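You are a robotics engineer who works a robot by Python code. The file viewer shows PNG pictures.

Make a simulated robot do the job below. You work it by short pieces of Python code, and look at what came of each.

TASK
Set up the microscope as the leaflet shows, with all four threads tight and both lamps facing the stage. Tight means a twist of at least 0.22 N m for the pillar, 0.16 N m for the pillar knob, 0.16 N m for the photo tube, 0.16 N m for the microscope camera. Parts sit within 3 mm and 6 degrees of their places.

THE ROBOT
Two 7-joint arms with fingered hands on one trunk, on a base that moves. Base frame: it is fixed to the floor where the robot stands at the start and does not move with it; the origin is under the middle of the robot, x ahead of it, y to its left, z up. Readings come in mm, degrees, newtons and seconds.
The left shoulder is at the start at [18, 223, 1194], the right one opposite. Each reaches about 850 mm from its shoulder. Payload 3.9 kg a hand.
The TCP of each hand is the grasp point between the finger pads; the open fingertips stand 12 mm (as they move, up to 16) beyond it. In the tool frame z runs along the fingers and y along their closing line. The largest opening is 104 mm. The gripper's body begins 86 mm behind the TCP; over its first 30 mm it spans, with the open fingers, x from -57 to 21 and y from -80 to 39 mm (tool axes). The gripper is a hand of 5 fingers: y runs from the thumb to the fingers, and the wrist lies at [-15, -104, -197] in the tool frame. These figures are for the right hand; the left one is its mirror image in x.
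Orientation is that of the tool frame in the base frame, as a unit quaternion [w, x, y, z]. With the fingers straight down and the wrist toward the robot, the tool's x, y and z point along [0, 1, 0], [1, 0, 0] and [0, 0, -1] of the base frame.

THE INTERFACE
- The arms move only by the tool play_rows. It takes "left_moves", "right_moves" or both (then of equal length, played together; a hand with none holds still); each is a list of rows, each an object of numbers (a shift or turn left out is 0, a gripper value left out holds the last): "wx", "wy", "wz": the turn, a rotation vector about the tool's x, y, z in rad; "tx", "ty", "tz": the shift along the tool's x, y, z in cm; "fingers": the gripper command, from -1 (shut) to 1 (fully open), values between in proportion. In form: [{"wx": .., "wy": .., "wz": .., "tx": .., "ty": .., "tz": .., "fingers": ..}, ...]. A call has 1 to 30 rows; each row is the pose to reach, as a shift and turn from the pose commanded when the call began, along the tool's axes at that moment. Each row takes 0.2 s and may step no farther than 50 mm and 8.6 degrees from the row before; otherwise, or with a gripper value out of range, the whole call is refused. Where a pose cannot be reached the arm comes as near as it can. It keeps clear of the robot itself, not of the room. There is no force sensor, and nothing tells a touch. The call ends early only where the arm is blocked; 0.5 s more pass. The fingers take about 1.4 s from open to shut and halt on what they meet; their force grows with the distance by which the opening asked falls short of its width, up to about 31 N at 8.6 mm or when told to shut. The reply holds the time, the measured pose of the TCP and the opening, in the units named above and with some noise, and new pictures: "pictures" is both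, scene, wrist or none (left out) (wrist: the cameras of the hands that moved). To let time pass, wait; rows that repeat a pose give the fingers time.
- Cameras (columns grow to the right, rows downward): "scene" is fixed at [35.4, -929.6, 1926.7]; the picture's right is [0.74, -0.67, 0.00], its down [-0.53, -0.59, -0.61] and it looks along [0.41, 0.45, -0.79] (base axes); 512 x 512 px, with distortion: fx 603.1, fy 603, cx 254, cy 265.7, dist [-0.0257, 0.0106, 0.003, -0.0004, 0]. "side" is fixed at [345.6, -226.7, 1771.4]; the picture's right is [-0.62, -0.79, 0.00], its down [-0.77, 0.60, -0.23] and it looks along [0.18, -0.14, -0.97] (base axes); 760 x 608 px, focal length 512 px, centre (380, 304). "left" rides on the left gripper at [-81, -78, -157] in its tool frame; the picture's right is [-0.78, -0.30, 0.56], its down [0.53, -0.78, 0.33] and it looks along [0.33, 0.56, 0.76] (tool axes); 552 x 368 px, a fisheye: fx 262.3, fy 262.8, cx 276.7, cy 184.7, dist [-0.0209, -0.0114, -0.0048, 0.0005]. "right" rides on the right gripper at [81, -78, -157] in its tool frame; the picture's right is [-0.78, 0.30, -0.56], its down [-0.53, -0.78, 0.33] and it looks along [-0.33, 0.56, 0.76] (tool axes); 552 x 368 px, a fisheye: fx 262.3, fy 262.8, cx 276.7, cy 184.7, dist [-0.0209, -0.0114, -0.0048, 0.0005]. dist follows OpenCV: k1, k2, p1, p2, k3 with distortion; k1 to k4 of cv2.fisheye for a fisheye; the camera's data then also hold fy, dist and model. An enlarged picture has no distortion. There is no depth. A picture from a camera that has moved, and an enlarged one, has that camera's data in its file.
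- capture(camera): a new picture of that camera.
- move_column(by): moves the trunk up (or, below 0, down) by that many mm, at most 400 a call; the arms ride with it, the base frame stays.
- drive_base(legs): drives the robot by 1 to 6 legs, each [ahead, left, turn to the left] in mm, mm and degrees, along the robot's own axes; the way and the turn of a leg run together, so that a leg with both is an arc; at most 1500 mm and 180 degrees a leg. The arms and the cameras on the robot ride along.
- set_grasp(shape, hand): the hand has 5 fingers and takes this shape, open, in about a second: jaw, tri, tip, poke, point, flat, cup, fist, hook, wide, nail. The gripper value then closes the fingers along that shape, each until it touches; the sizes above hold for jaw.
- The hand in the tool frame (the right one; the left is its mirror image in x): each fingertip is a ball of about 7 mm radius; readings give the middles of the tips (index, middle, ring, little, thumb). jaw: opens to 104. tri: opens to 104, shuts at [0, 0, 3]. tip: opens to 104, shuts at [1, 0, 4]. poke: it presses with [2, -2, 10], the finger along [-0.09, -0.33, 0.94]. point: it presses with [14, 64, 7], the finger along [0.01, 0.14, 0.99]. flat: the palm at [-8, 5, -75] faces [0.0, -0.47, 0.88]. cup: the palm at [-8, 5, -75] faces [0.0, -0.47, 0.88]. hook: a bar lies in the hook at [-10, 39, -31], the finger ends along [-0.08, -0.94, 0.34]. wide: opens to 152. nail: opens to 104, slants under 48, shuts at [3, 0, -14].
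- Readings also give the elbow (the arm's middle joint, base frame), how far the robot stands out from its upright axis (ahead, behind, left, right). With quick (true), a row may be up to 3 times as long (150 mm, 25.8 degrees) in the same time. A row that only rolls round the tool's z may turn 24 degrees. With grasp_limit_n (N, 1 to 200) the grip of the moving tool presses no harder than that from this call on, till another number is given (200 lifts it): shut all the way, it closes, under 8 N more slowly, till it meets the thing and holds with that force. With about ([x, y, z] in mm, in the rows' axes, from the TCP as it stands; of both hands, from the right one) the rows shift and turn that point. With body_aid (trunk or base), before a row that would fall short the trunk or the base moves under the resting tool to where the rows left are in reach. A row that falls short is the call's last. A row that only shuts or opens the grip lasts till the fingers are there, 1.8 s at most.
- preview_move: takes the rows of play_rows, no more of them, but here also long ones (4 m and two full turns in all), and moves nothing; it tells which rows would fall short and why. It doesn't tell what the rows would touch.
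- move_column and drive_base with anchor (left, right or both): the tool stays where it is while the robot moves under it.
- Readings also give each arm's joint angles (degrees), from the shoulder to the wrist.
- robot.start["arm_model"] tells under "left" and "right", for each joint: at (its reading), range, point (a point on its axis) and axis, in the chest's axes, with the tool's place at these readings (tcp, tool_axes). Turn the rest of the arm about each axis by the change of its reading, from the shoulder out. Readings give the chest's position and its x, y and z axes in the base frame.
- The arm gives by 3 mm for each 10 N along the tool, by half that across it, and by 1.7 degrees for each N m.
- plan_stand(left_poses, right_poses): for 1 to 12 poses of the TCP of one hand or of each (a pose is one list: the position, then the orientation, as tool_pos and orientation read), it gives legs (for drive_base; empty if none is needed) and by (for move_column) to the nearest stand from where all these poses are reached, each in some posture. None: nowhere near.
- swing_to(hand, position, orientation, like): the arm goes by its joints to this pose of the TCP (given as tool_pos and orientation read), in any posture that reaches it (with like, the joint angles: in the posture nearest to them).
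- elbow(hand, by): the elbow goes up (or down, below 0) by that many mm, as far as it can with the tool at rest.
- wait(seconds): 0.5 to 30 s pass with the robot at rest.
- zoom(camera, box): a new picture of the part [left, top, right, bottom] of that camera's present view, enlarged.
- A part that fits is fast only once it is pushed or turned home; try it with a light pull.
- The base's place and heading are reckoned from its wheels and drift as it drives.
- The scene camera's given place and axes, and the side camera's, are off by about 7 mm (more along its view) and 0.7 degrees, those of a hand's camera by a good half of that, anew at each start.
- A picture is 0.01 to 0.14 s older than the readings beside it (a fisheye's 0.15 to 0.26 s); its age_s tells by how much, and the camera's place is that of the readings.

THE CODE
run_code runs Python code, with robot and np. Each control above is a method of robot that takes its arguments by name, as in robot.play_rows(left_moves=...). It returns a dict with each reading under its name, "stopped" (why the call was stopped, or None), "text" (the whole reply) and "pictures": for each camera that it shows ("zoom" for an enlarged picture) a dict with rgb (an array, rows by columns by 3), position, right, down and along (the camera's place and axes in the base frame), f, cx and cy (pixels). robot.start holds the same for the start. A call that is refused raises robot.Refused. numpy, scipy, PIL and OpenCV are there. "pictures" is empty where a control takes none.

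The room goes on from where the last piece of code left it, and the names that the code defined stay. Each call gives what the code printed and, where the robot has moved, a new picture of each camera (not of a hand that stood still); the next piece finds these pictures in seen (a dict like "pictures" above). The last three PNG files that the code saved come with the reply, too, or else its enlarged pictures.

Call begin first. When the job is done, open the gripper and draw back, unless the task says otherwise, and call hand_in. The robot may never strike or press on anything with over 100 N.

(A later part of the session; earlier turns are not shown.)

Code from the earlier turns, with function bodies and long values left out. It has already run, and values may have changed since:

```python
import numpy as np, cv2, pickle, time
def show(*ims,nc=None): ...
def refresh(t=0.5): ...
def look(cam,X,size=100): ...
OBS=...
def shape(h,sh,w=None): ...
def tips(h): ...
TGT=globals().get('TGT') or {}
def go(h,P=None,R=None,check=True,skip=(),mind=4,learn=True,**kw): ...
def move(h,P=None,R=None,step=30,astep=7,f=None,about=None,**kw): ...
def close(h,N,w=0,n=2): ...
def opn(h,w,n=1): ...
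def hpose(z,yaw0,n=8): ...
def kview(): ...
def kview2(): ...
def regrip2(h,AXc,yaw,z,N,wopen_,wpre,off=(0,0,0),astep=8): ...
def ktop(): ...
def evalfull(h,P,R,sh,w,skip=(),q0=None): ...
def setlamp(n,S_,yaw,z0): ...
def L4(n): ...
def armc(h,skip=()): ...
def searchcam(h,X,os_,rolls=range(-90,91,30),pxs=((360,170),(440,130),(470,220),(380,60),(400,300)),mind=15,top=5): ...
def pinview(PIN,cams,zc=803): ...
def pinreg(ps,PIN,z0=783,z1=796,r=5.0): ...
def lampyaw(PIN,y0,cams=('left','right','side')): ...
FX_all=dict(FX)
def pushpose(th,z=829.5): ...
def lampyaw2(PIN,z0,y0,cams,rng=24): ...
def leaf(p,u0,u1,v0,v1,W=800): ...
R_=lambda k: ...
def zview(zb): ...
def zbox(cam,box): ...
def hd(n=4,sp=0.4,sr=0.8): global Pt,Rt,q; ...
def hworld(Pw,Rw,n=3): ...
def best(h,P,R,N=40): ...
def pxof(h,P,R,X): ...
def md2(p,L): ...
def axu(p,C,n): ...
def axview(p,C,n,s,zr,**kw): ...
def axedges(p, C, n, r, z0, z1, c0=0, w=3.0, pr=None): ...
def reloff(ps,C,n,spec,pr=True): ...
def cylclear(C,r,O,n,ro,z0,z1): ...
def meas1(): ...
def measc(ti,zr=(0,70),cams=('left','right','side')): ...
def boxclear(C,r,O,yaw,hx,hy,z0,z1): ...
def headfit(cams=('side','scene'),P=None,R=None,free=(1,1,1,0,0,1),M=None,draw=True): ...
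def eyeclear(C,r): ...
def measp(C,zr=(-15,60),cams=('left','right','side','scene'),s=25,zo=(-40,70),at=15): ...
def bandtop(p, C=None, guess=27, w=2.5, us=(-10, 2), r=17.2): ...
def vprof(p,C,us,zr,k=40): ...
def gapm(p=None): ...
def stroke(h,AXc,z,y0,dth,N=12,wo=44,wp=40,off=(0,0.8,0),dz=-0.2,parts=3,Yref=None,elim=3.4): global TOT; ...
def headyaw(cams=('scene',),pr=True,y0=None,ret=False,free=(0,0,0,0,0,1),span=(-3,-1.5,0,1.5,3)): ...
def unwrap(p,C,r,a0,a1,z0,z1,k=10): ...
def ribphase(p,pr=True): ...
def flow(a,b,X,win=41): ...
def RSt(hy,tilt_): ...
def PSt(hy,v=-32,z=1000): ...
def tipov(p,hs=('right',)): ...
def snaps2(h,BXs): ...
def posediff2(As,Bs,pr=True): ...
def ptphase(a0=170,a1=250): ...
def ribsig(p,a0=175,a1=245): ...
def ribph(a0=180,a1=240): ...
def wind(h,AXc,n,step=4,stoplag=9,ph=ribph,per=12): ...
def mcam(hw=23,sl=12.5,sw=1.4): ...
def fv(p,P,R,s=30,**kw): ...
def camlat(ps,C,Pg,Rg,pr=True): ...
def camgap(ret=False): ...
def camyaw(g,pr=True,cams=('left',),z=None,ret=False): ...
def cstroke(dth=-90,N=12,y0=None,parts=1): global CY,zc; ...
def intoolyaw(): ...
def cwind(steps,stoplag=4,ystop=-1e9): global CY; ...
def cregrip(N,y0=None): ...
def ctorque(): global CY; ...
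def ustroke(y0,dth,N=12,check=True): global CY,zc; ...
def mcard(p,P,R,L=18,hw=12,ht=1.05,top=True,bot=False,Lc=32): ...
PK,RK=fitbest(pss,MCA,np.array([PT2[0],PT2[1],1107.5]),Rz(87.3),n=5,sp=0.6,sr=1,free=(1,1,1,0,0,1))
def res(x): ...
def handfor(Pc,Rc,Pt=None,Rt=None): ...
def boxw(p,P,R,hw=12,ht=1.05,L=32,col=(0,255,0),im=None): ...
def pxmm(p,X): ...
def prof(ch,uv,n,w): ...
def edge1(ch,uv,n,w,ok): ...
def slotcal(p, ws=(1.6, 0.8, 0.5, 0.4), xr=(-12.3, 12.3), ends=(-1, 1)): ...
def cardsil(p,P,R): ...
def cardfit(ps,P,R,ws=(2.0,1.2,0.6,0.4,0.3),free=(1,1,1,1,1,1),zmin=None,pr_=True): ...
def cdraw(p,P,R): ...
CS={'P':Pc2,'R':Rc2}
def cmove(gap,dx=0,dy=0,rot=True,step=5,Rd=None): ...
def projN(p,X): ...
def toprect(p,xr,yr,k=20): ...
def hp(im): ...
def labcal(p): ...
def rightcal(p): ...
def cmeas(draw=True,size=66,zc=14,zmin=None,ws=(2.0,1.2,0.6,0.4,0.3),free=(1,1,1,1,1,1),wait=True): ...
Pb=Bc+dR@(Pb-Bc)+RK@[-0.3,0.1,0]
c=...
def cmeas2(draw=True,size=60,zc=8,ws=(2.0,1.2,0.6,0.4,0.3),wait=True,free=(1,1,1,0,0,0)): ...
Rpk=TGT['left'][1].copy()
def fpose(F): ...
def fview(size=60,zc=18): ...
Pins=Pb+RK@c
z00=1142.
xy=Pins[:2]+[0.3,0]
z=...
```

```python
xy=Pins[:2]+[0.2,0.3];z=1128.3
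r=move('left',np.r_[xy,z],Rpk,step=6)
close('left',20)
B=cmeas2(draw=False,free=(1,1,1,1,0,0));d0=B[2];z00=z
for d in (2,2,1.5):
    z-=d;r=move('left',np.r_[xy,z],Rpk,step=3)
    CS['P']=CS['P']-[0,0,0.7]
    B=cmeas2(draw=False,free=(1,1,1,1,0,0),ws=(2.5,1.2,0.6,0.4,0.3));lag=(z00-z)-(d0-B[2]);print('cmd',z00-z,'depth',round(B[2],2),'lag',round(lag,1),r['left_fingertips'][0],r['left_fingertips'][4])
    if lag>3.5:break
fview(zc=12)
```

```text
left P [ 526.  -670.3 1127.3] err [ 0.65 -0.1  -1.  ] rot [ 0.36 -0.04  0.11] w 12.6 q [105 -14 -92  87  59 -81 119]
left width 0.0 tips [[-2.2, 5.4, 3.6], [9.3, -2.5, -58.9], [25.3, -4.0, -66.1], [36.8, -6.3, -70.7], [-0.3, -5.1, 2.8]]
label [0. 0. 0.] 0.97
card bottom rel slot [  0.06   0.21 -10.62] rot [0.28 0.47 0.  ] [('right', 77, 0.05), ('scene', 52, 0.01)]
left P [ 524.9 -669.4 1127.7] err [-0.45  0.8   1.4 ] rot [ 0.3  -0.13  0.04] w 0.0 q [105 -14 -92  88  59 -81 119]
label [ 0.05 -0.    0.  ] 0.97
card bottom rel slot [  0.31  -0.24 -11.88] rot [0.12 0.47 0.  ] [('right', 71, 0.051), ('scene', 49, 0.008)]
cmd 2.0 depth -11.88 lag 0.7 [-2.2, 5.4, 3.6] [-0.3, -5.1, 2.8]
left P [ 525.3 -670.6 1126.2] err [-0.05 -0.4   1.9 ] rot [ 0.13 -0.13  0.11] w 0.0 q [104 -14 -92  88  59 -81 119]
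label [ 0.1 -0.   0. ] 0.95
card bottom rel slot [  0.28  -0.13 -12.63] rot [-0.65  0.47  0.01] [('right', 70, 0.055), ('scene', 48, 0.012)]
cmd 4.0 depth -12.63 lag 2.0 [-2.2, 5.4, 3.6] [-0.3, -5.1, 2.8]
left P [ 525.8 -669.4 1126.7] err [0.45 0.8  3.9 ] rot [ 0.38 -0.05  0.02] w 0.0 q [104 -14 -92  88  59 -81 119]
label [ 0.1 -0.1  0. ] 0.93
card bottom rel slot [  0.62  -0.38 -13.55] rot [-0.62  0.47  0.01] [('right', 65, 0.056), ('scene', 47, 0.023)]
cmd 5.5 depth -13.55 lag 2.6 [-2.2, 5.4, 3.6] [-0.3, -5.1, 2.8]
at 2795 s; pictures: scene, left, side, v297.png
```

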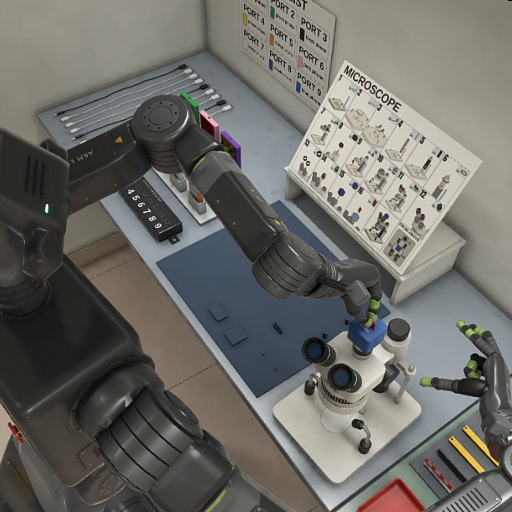

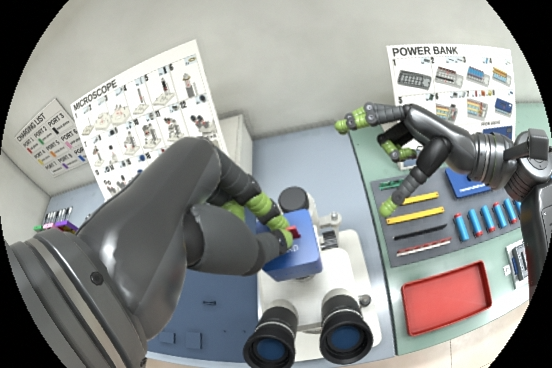

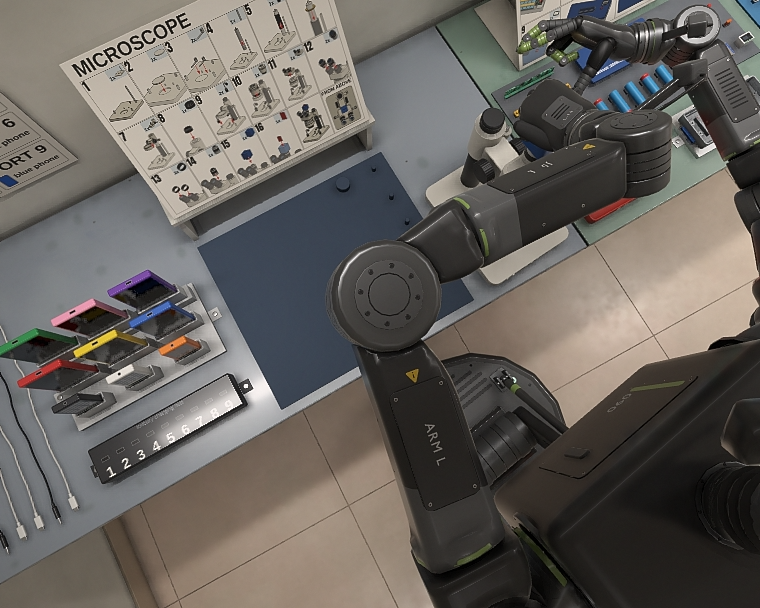

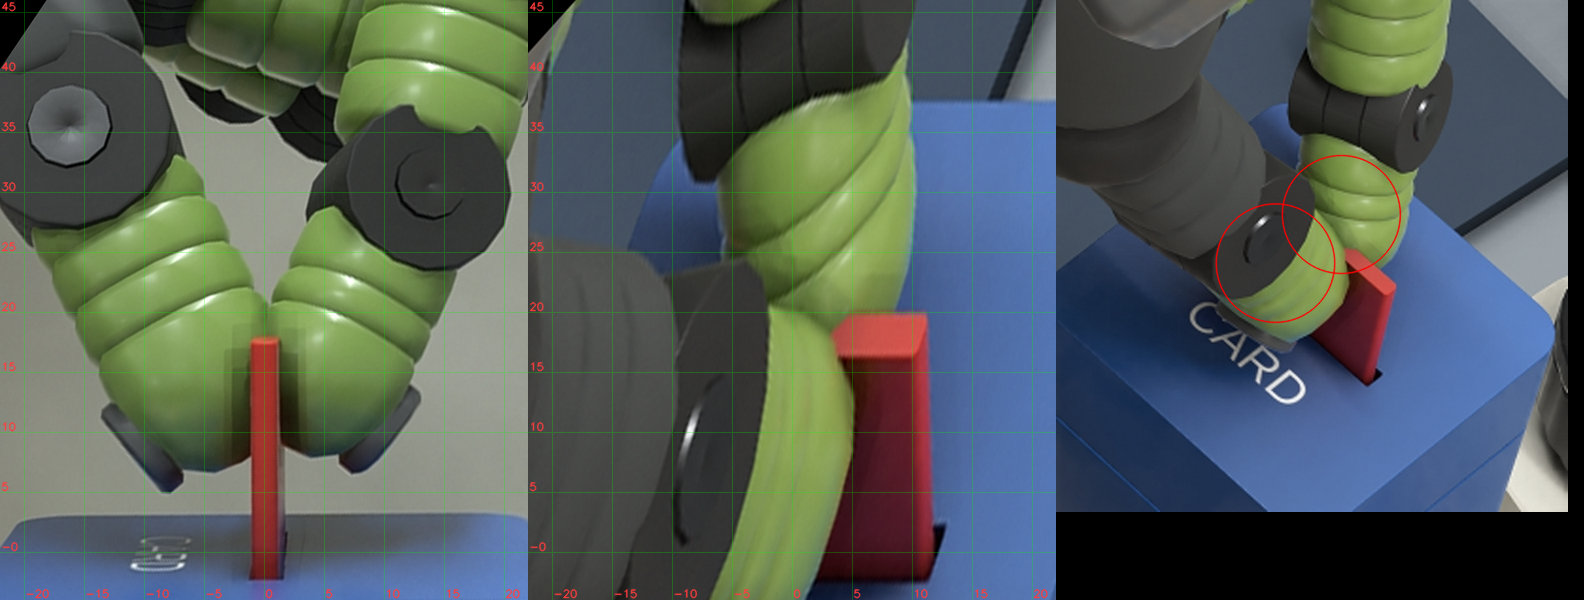

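```python
for d in (1.3,1.3,1.3):
    z-=d;r=move('left',np.r_[xy,z],Rpk,step=3)
    CS['P']=CS['P']-[0,0,0.7]
    B=cmeas2(draw=False,free=(1,1,1,1,0,0),ws=(2.5,1.2,0.6,0.4,0.3));lag=(z00-z)-(d0-B[2]);print('cmd',z00-z,'depth',round(B[2],2),'lag',round(lag,1),r['left_fingertips'][0],r['left_fingertips'][4])
    if lag>4.5:break
fview(zc=12)
```

```text
left P [ 526.8 -670.1 1124.2] err [1.45 0.1  2.7 ] rot [ 0.28 -0.12  0.12] w 0.0 q [104 -14 -92  88  59 -81 119]
label [ 0.1 -0.   0. ] 0.87
card bottom rel slot [  0.17  -0.3  -15.47] rot [-0.04  0.47  0.  ] [('right', 57, 0.077), ('scene', 44, 0.011)]
cmd 6.7999999999999545 depth -15.47 lag 2.0 [-2.2, 5.4, 3.6] [-1.0, -5.2, 3.5]
left P [ 524.7 -670.8 1122.6] err [-0.65 -0.6   2.4 ] rot [ 0.2  -0.17  0.29] w 0.0 q [104 -14 -92  88  58 -81 120]
label [0.1 0.1 0. ] 0.76
card bottom rel slot [ -0.02  -0.05 -17.52] rot [0.56 0.47 0.  ] [('right', 49, 0.077), ('scene', 41, 0.005)]
cmd 8.099999999999909 depth -17.52 lag 1.2 [-2.2, 5.4, 3.6] [-1.0, -5.2, 3.5]
left P [ 525.3 -669.6 1122.2] err [-0.05  0.6   3.3 ] rot [ 0.28 -0.12  0.12] w 0.0 q [104 -14 -92  88  58 -81 120]
label [0.06 0.2  0.  ] 0.7
card bottom rel slot [ -0.15   0.05 -18.4 ] rot [ 0.96  0.47 -0.  ] [('right', 47, 0.081), ('scene', 40, 0.01)]
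cmd 9.399999999999864 depth -18.4 lag 1.6 [-2.2, 5.4, 3.6] [-1.0, -5.2, 3.5]
at 2798 s; pictures: scene, left, side, v298.png
```

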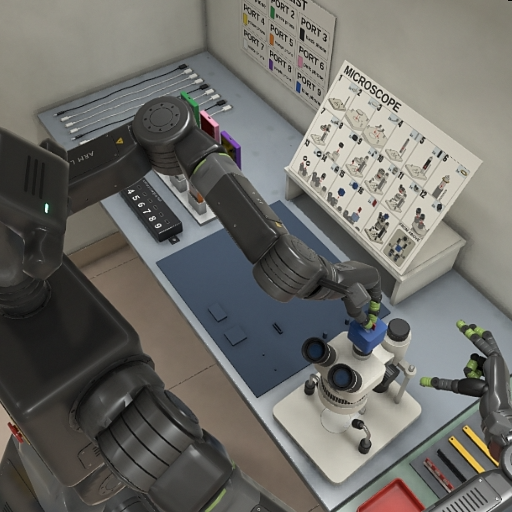

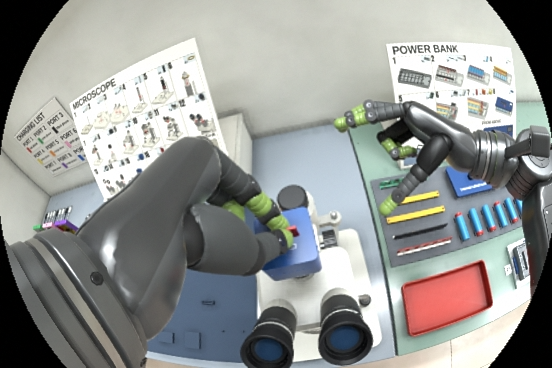

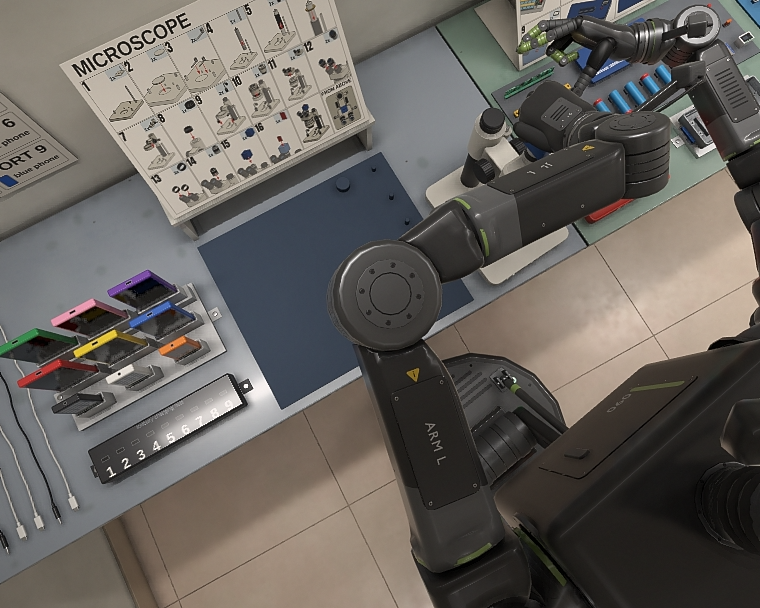

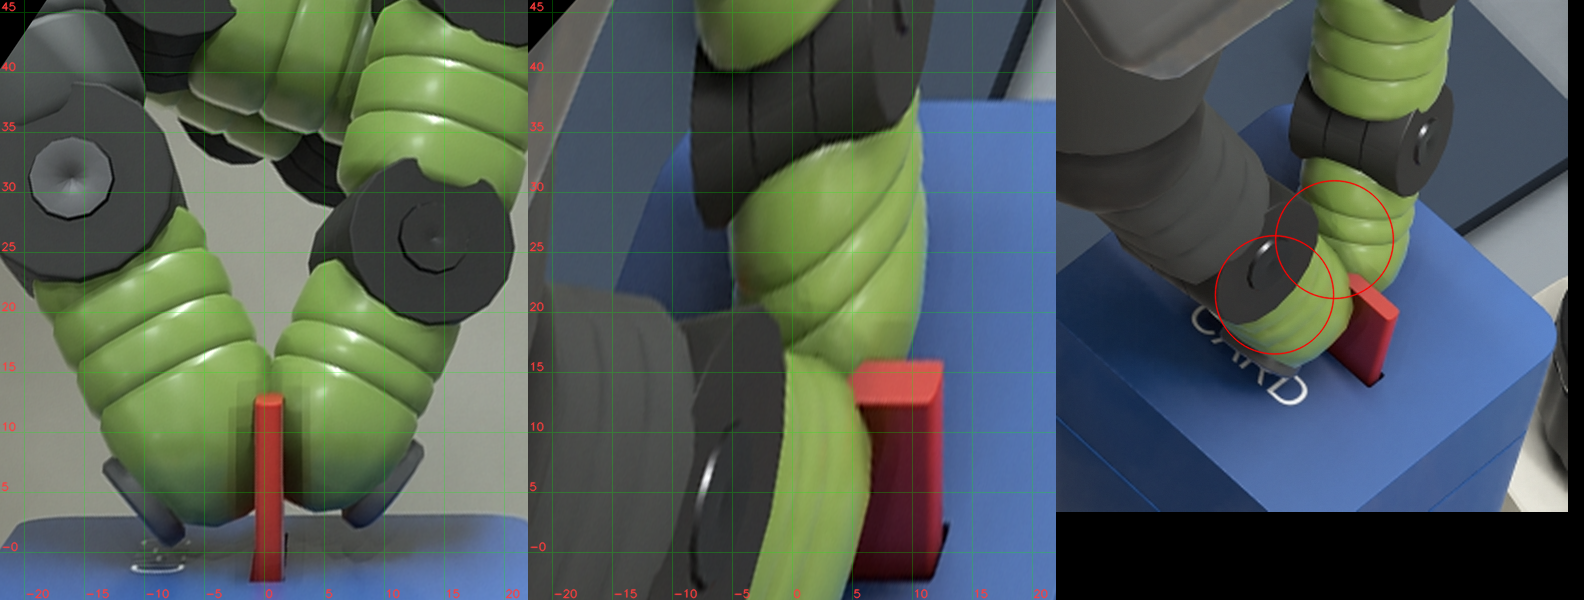

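```python
for d in (1.3,1.0):
    z-=d;r=move('left',np.r_[xy,z],Rpk,step=3)
    CS['P']=CS['P']-[0,0,0.5]
    B=cmeas2(draw=False,free=(1,1,1,1,0,0),ws=(2.0,1.2,0.6,0.4,0.3));lag=(z00-z)-(d0-B[2]);print('cmd',z00-z,'depth',round(B[2],2),'lag',round(lag,1),r['left_fingertips'][0],r['left_fingertips'][4])
    if lag>2.6:break
fview(zc=12)
```

```text
left P [ 525.6 -670.2 1120. ] err [ 0.25 -0.    2.4 ] rot [ 0.3  -0.1   0.19] w 0.0 q [104 -14 -92  88  58 -81 120]
label [0.2  0.09 0.  ] 0.65
card bottom rel slot [  0.1   -0.44 -18.74] rot [-0.51  0.47  0.  ] [('right', 45, 0.062), ('scene', 39, 0.012)]
cmd 10.699999999999818 depth -18.74 lag 2.6 [-2.2, 5.4, 3.6] [-1.0, -5.2, 3.5]
left P [ 525.7 -670.3 1119.9] err [ 0.35 -0.1   3.3 ] rot [ 0.21 -0.2   0.13] w 0.0 q [104 -14 -92  88  58 -81 120]
label [0.16 0.19 0.  ] 0.64
card bottom rel slot [  0.06  -0.61 -19.15] rot [-0.29  0.47  0.  ] [('right', 44, 0.078), ('scene', 38, 0.008)]
cmd 11.699999999999818 depth -19.15 lag 3.2 [-2.2, 5.4, 3.6] [-1.0, -5.2, 3.5]
at 2800 s; pictures: scene, side, v299.png
```

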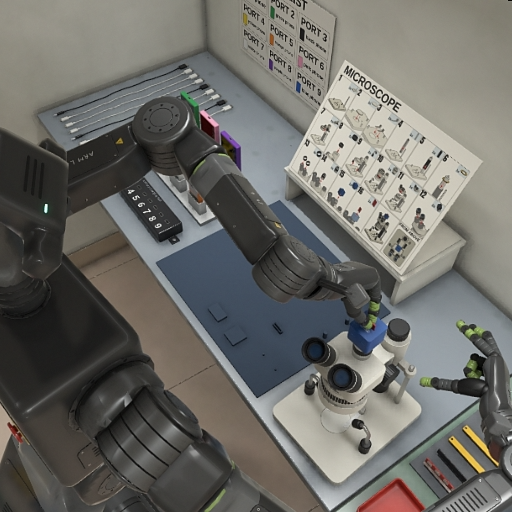

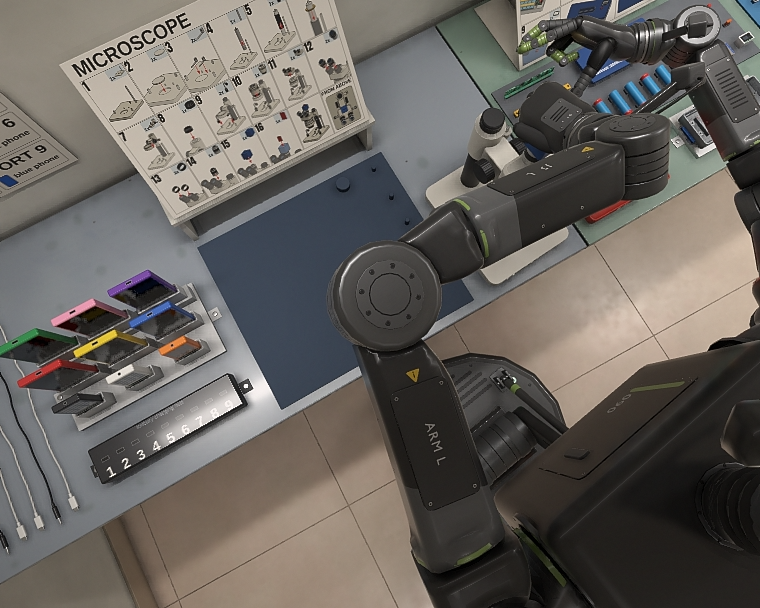

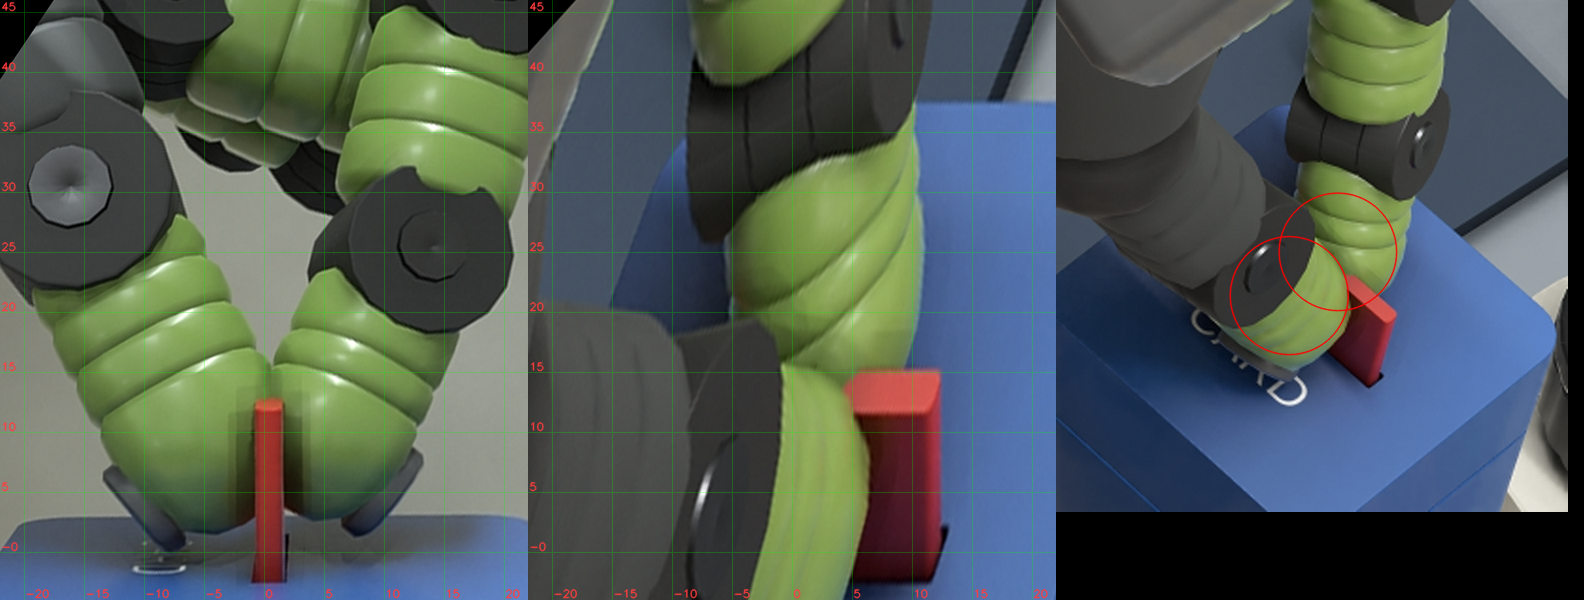

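```python
z+=3.0;r=move('left',np.r_[xy,z],Rpk,step=3)
opn('left',13)
r=move('left',np.r_[xy,1146.],Rpk,step=6)
CS['R']=RK.copy();CS['P']=PK+[0,0,13.2]
B=cmeas2(draw=False,free=(1,1,1,1,1,0))
fview(zc=14)
```

```text
left P [ 525.6 -670.2 1120.2] err [ 0.25 -0.    0.6 ] rot [ 0.46 -0.12  0.04] w 0.0 q [104 -14 -92  88  58 -81 120]
left width 17.5 tips [[0.6, 14.2, 3.8], [8.9, -3.7, -49.0], [24.5, -6.4, -56.8], [37.4, -7.3, -64.1], [-1.5, -16.0, 3.2]]
left P [ 525.2 -669.9 1146.1] err [-0.15  0.3   0.1 ] rot [ 0.28  0.01 -0.07] w 13.9 q [106 -14 -90  87  60 -82 118]
label [0.05 0.05 0.  ] 0.98
card bottom rel slot [ -0.12   0.19 -17.61] rot [-0.15  0.16  0.  ] [('right', 53, 0.052), ('scene', 47, 0.009)]
at 2804 s; pictures: scene, left, side, v300.png
```

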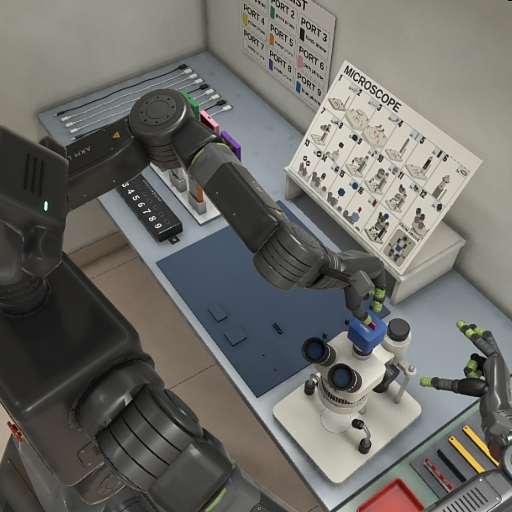

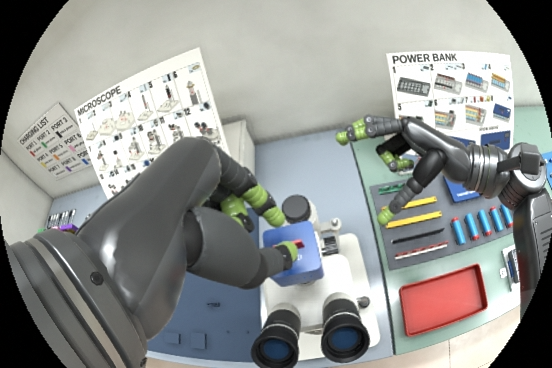

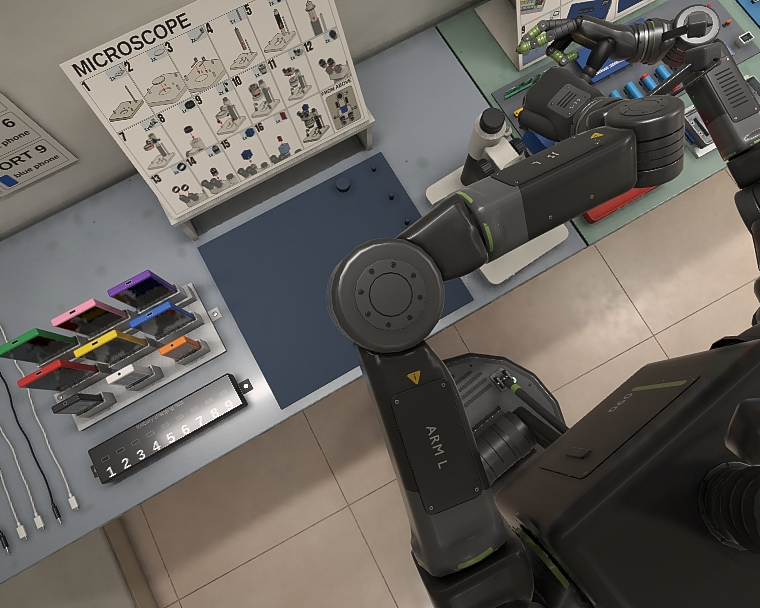

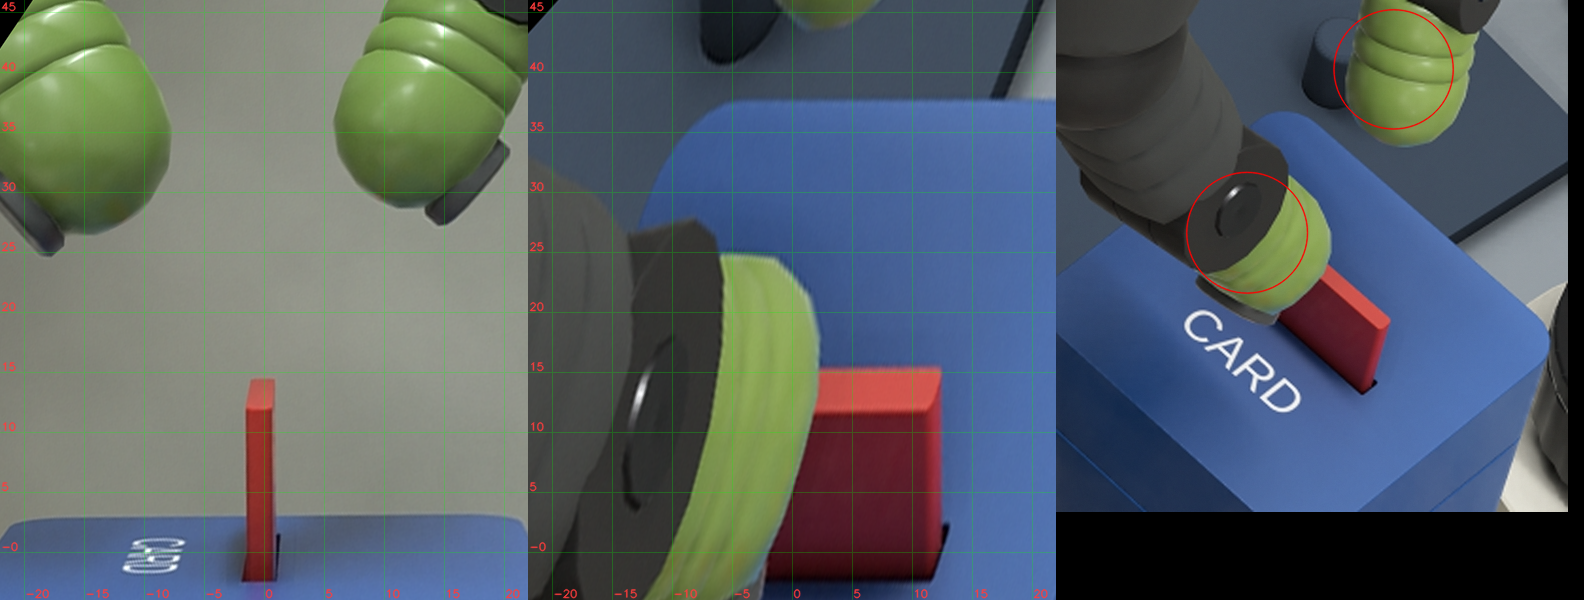

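```python
z=1126.3
r=move('left',np.r_[xy,z],Rpk,step=6)
close('left',20)
B=cmeas2(draw=False,free=(1,1,1,0,0,0));d0=B[2];z00=z
for d in (2,1.5,1.5,1.0):
    z-=d;r=move('left',np.r_[xy,z],Rpk,step=3)
    CS['P']=CS['P']-[0,0,0.4]
    B=cmeas2(draw=False,free=(1,1,1,0,0,0),ws=(2.0,1.2,0.6,0.4,0.3));lag=(z00-z)-(d0-B[2]);print('cmd',z00-z,'depth',round(B[2],2),'lag',round(lag,1),r['left_fingertips'][0],r['left_fingertips'][4])
    if lag>4.0:break
fview(zc=12)
```

```text
left P [ 526.5 -669.2 1126.4] err [1.15 1.   0.1 ] rot [ 0.3  -0.1   0.19] w 13.9 q [104 -14 -92  88  58 -81 119]
left width 0.1 tips [[-1.8, 2.6, 2.8], [7.9, -3.1, -52.2], [25.3, -6.5, -59.6], [36.6, -8.3, -65.9], [0.9, -4.0, 1.3]]
label [0.05 0.05 0.  ] 0.97
card bottom rel slot [  0.2   -0.57 -18.28] rot [-0.15  0.16  0.  ] [('right', 45, 0.068), ('scene', 34, 0.011)]
left P [ 525.5 -670.4 1128.9] err [ 0.15 -0.2   4.6 ] rot [ 0.06 -0.24 -0.03] w 0.1 q [104 -14 -92  88  58 -81 119]
label [0.05 0.05 0.  ] 0.97
card bottom rel slot [  0.28  -0.91 -18.65] rot [-0.15  0.16  0.  ] [('right', 44, 0.104), ('scene', 34, 0.016)]
cmd 2.0 depth -18.65 lag 1.6 [-2.1, 1.5, 2.9] [1.8, -4.9, 1.6]
left P [ 525.3 -670.3 1128.6] err [-0.05 -0.1   5.8 ] rot [-0.02 -0.32 -0.02] w 0.1 q [104 -14 -92  88  58 -81 119]
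label [0.1  0.05 0.  ] 0.97
card bottom rel slot [  0.31  -0.83 -18.97] rot [-0.15  0.16  0.  ] [('right', 44, 0.084), ('scene', 33, 0.015)]
cmd 3.5 depth -18.97 lag 2.8 [-2.1, 1.5, 2.9] [1.6, -5.6, 3.7]
left P [ 525.  -670.4 1128.4] err [-0.35 -0.2   7.1 ] rot [-0.03 -0.47  0.09] w 0.1 q [104 -14 -92  88  58 -81 120]
label [0.2  0.04 0.  ] 0.96
card bottom rel slot [  0.4   -0.87 -19.56] rot [-0.15  0.16  0.  ] [('right', 42, 0.105), ('scene', 32, 0.009)]
cmd 5.0 depth -19.56 lag 3.7 [-2.1, 1.5, 2.9] [1.6, -5.6, 3.7]
left P [ 525.7 -670.5 1128.5] err [ 0.35 -0.3   8.2 ] rot [-0.04 -0.44  0.25] w 0.1 q [104 -14 -92  88  58 -81 120]
label [0.2  0.09 0.  ] 0.96
card bottom rel slot [  0.75  -1.47 -20.45] rot [-0.15  0.16  0.  ] [('right', 41, 0.063), ('scene', 31, 0.008)]
cmd 6.0 depth -20.45 lag 3.8 [-2.3, 0.9, 3.8] [1.6, -5.6, 3.7]
at 2812 s; pictures: scene, left, side, v301.png
```

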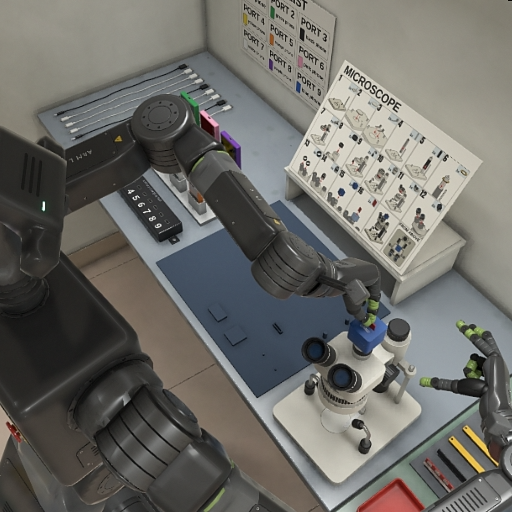

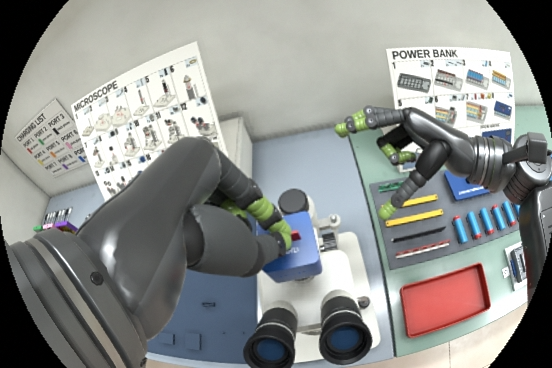

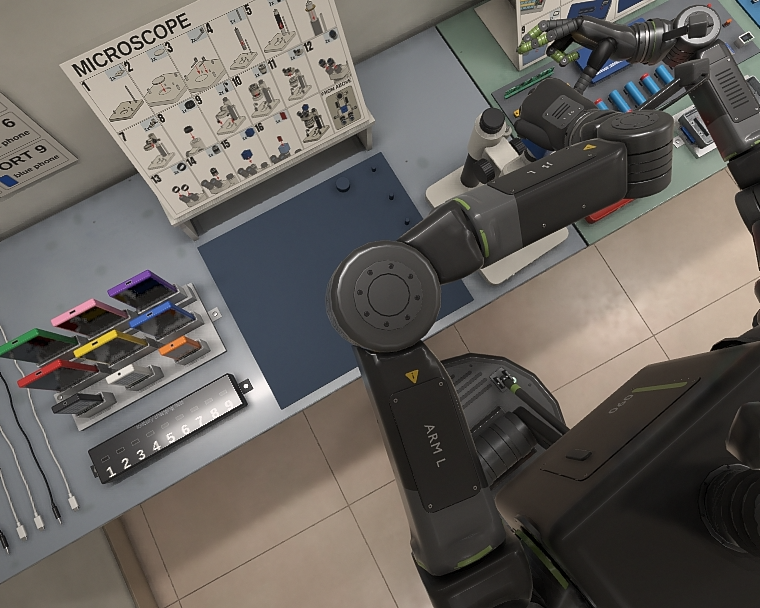

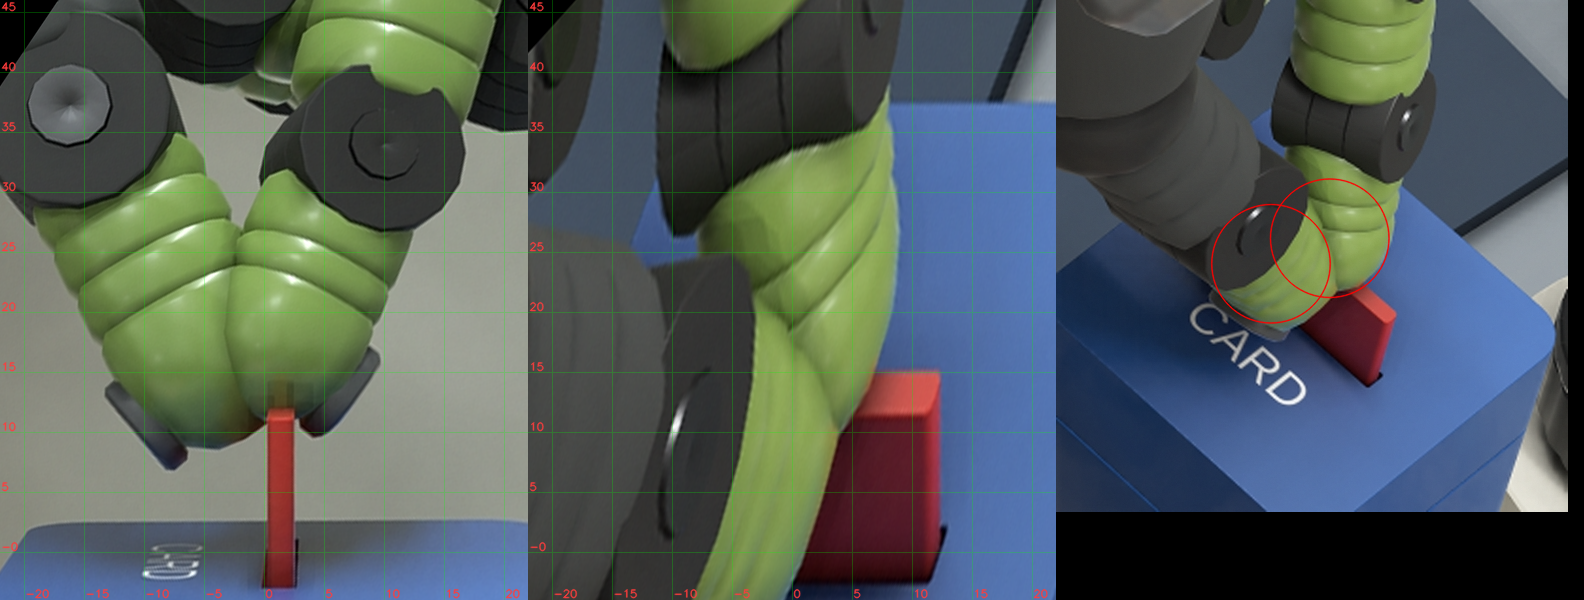

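```python
r=move('left',np.r_[xy,1131.],Rpk,step=3)
r=move('left',np.r_[xy,1165.],Rpk,step=8)
opn('left',30)
CS['R']=RK.copy();CS['P']=PK+[0,0,14.0]
B=cmeas2(draw=False,free=(1,1,1,1,1,0))
fview(zc=14)
```

```text
left P [ 525.3 -669.8 1131.4] err [-0.05  0.4   0.4 ] rot [0.28 0.04 0.09] w 0.1 q [104 -14 -91  88  59 -82 119]
left P [ 526.5 -669.5 1164.6] err [ 1.15  0.7  -0.4 ] rot [0.3  0.03 0.  ] w 0.1 q [108 -13 -88  86  62 -83 116]
left width 30.7 tips [[0.2, 22.0, 4.3], [8.5, -4.2, -47.3], [24.8, -6.8, -56.0], [36.3, -8.1, -61.9], [-0.6, -23.2, 3.1]]
label [0.05 0.05 0.  ] 0.98
card bottom rel slot [ -0.53   1.   -17.28] rot [ 1.    0.63 -0.01] [('right', 57, 0.131), ('scene', 67, 0.006)]
at 2818 s; pictures: scene, left, side, v302.png
```

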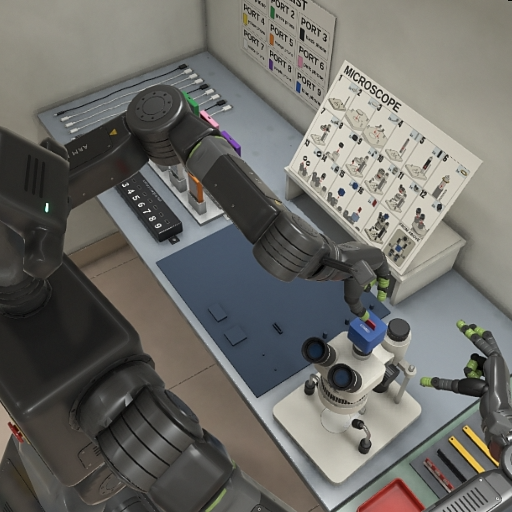

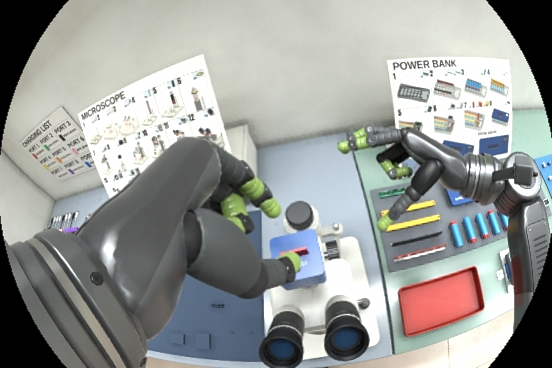

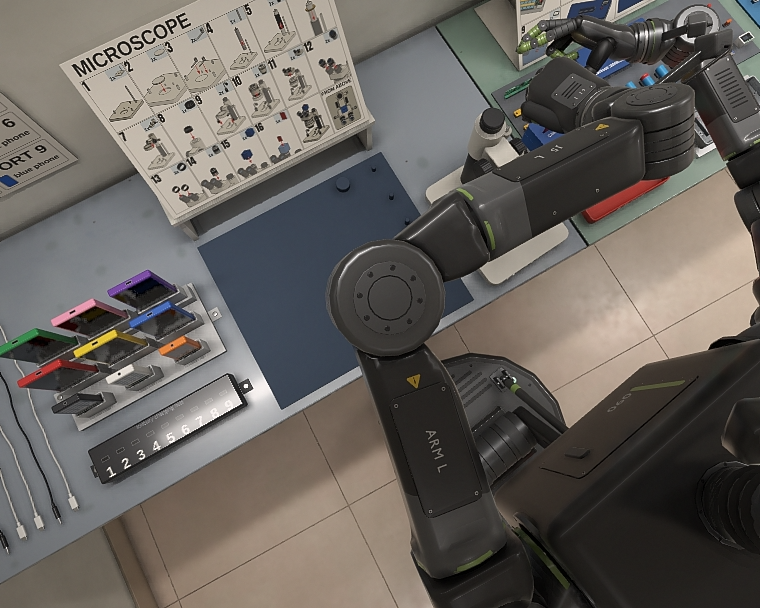

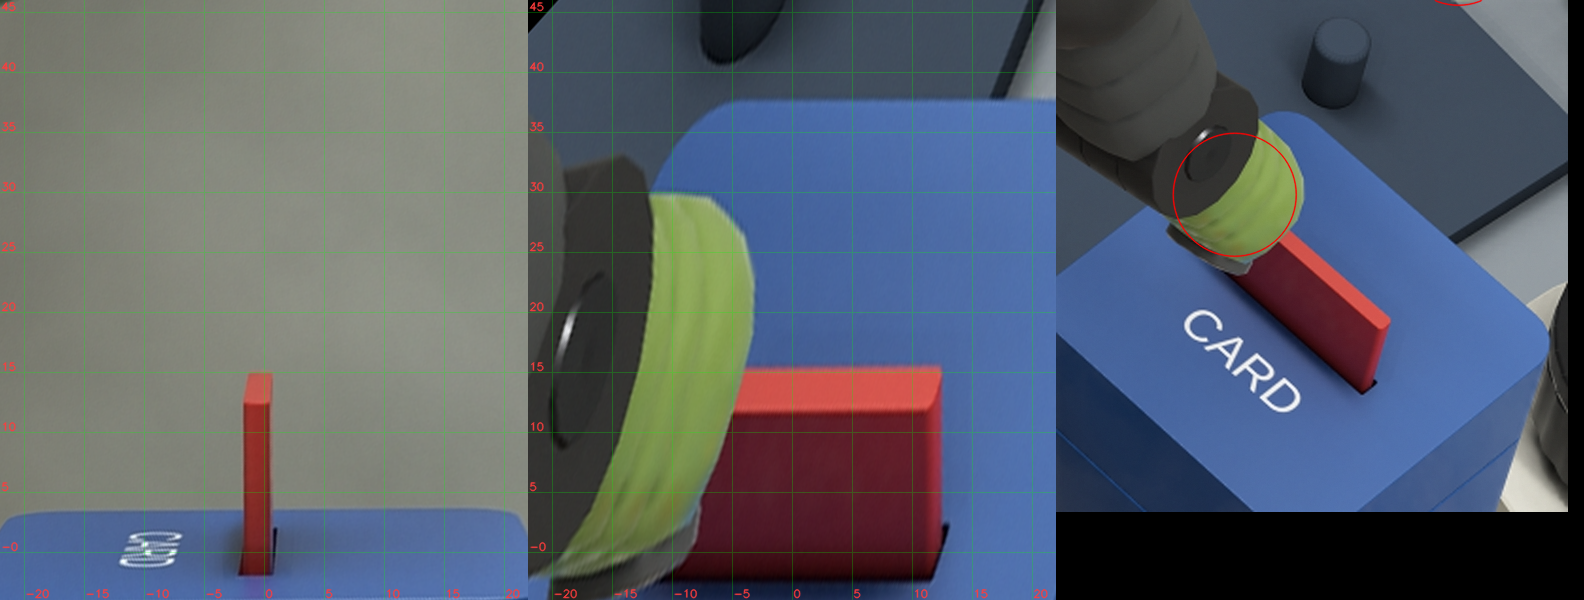

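```python
OBS['card']=OBS.get('card',None)
if OBS['card'] is None:OBS.pop('card')
r=move('left',np.r_[xy,1195.],Rpk,step=15)
r=go('left',np.array([520,-440,1190.]),Rpk,step=30)
refresh(0.8)
try:print('head',headyaw(('scene','side'),free=(1,1,0,0,0,1)))
except Exception as e:print('E',e)
a=look('scene',np.array([530,-670,950.]),420);b=look('side',np.array([530,-670,950.]),420)
show(a['rgb'],b['rgb'],nc=2)
```

```text
left P [ 524.8 -670.9 1195.6] err [-0.55 -0.7   0.6 ] rot [ 0.37 -0.02  0.18] w 30.8 q [111 -14 -86  84  66 -83 114]
left P [ 517.3 -438.6 1190.6] err [-2.7  1.4  0.6] rot [ 0.04 -0.23  0.05] w 30.8 q [109  28 -85 124  68 -83 113]
head yaw 175.65 [ 501.8 -670.6  970.4] [-0.12 -0.15] [2062, 2031, 1806, 1686, 1579]
head 175.64858759398777
at 2822 s; pictures: scene, left, side, v303.png
```

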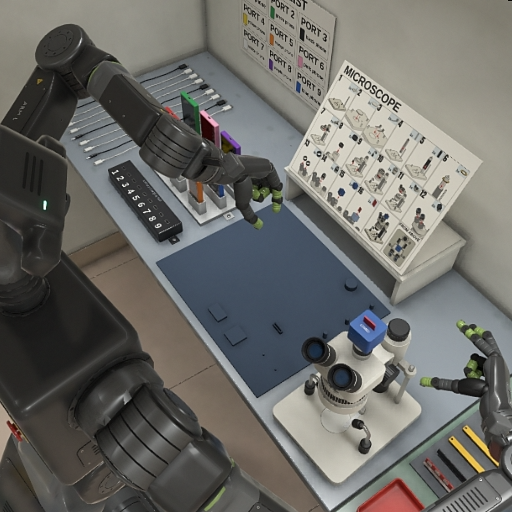

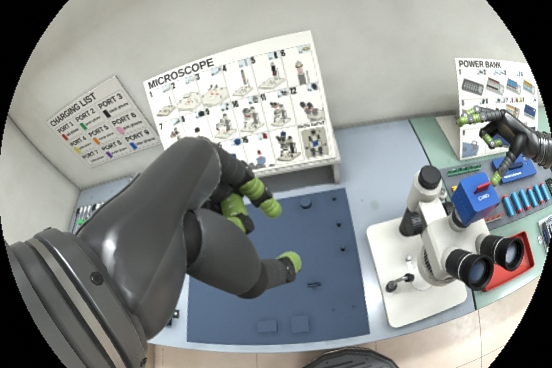

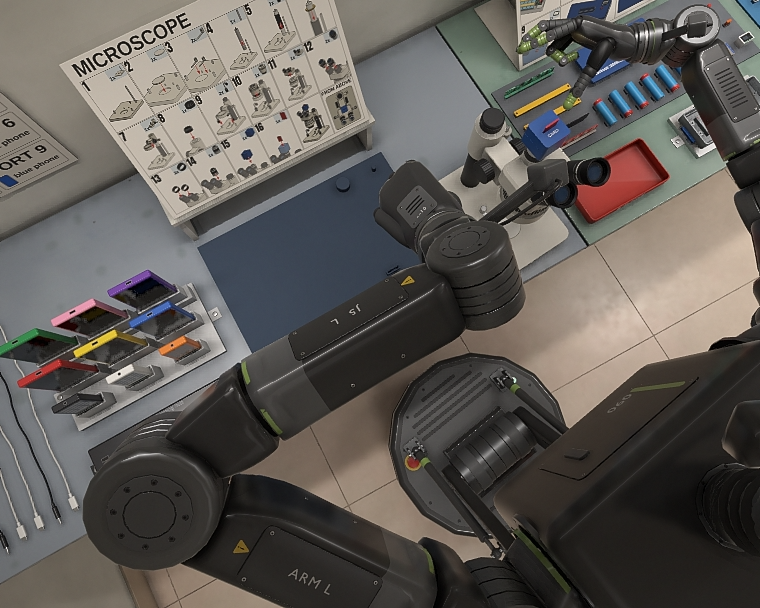

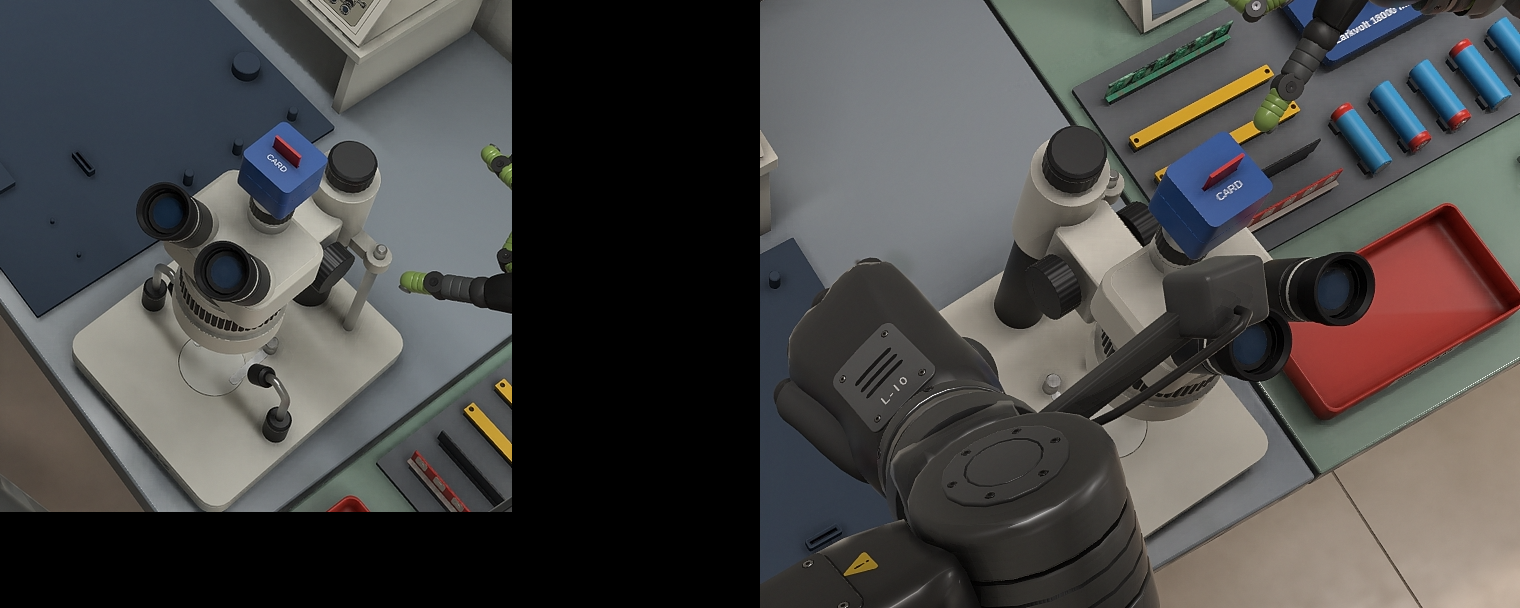

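```python
r=go('left',np.array([500,-330,1100.]),Rpk,step=30)
refresh(0.8)
print({k:(v if np.size(v)<5 else '...') for k,v in FX_all.items()})
try:
    print('L',lampyaw2(FX_all['lampL'],780.6,-94,('side','scene','left'),14))
except Exception as e:print('E',repr(e))
try:
    print('R',lampyaw2(FX_all['lampR'],780.6,86,('scene',),14))
except Exception as e:print('E',repr(e))
```

```text
left P [ 498.4 -329.7 1098.2] err [-1.6  0.3 -1.8] rot [ 0.13 -0.16 -0.05] w 30.8 q [ 99  51 -92 141  54 -75 109]
{'lampL': array([ 507.93, -591.59,  802.5 ]), 'lampR': array([ 496.6 , -751.42,  802.15]), 'recess': array([ 502.41, -671.51,  780.57]), 'eye1': array([ 649.71, -444.91,  810.31]), 'eye2': array([ 699.88, -454.76,  810.49]), 'z1': array([ 575.69, -209.09,  867.59]), 'z2': array([ 554.3 , -204.01,  867.48]), 'port': array([ 701.03, -196.85,  824.6 ]), 'ptube': array([ 617.4 , -131.93,  808.94])}
yaw [(303, -96.1), (303, -96.1), (298, -91.2), (292, -89.8)]
L -96.06412126480213
yaw [(168, 83.8), (168, 83.8), (168, 83.8), (85, 86.3)]
R 83.79090980317046
at 2824 s; pictures: scene, left, side, v304.png, v305.png
```

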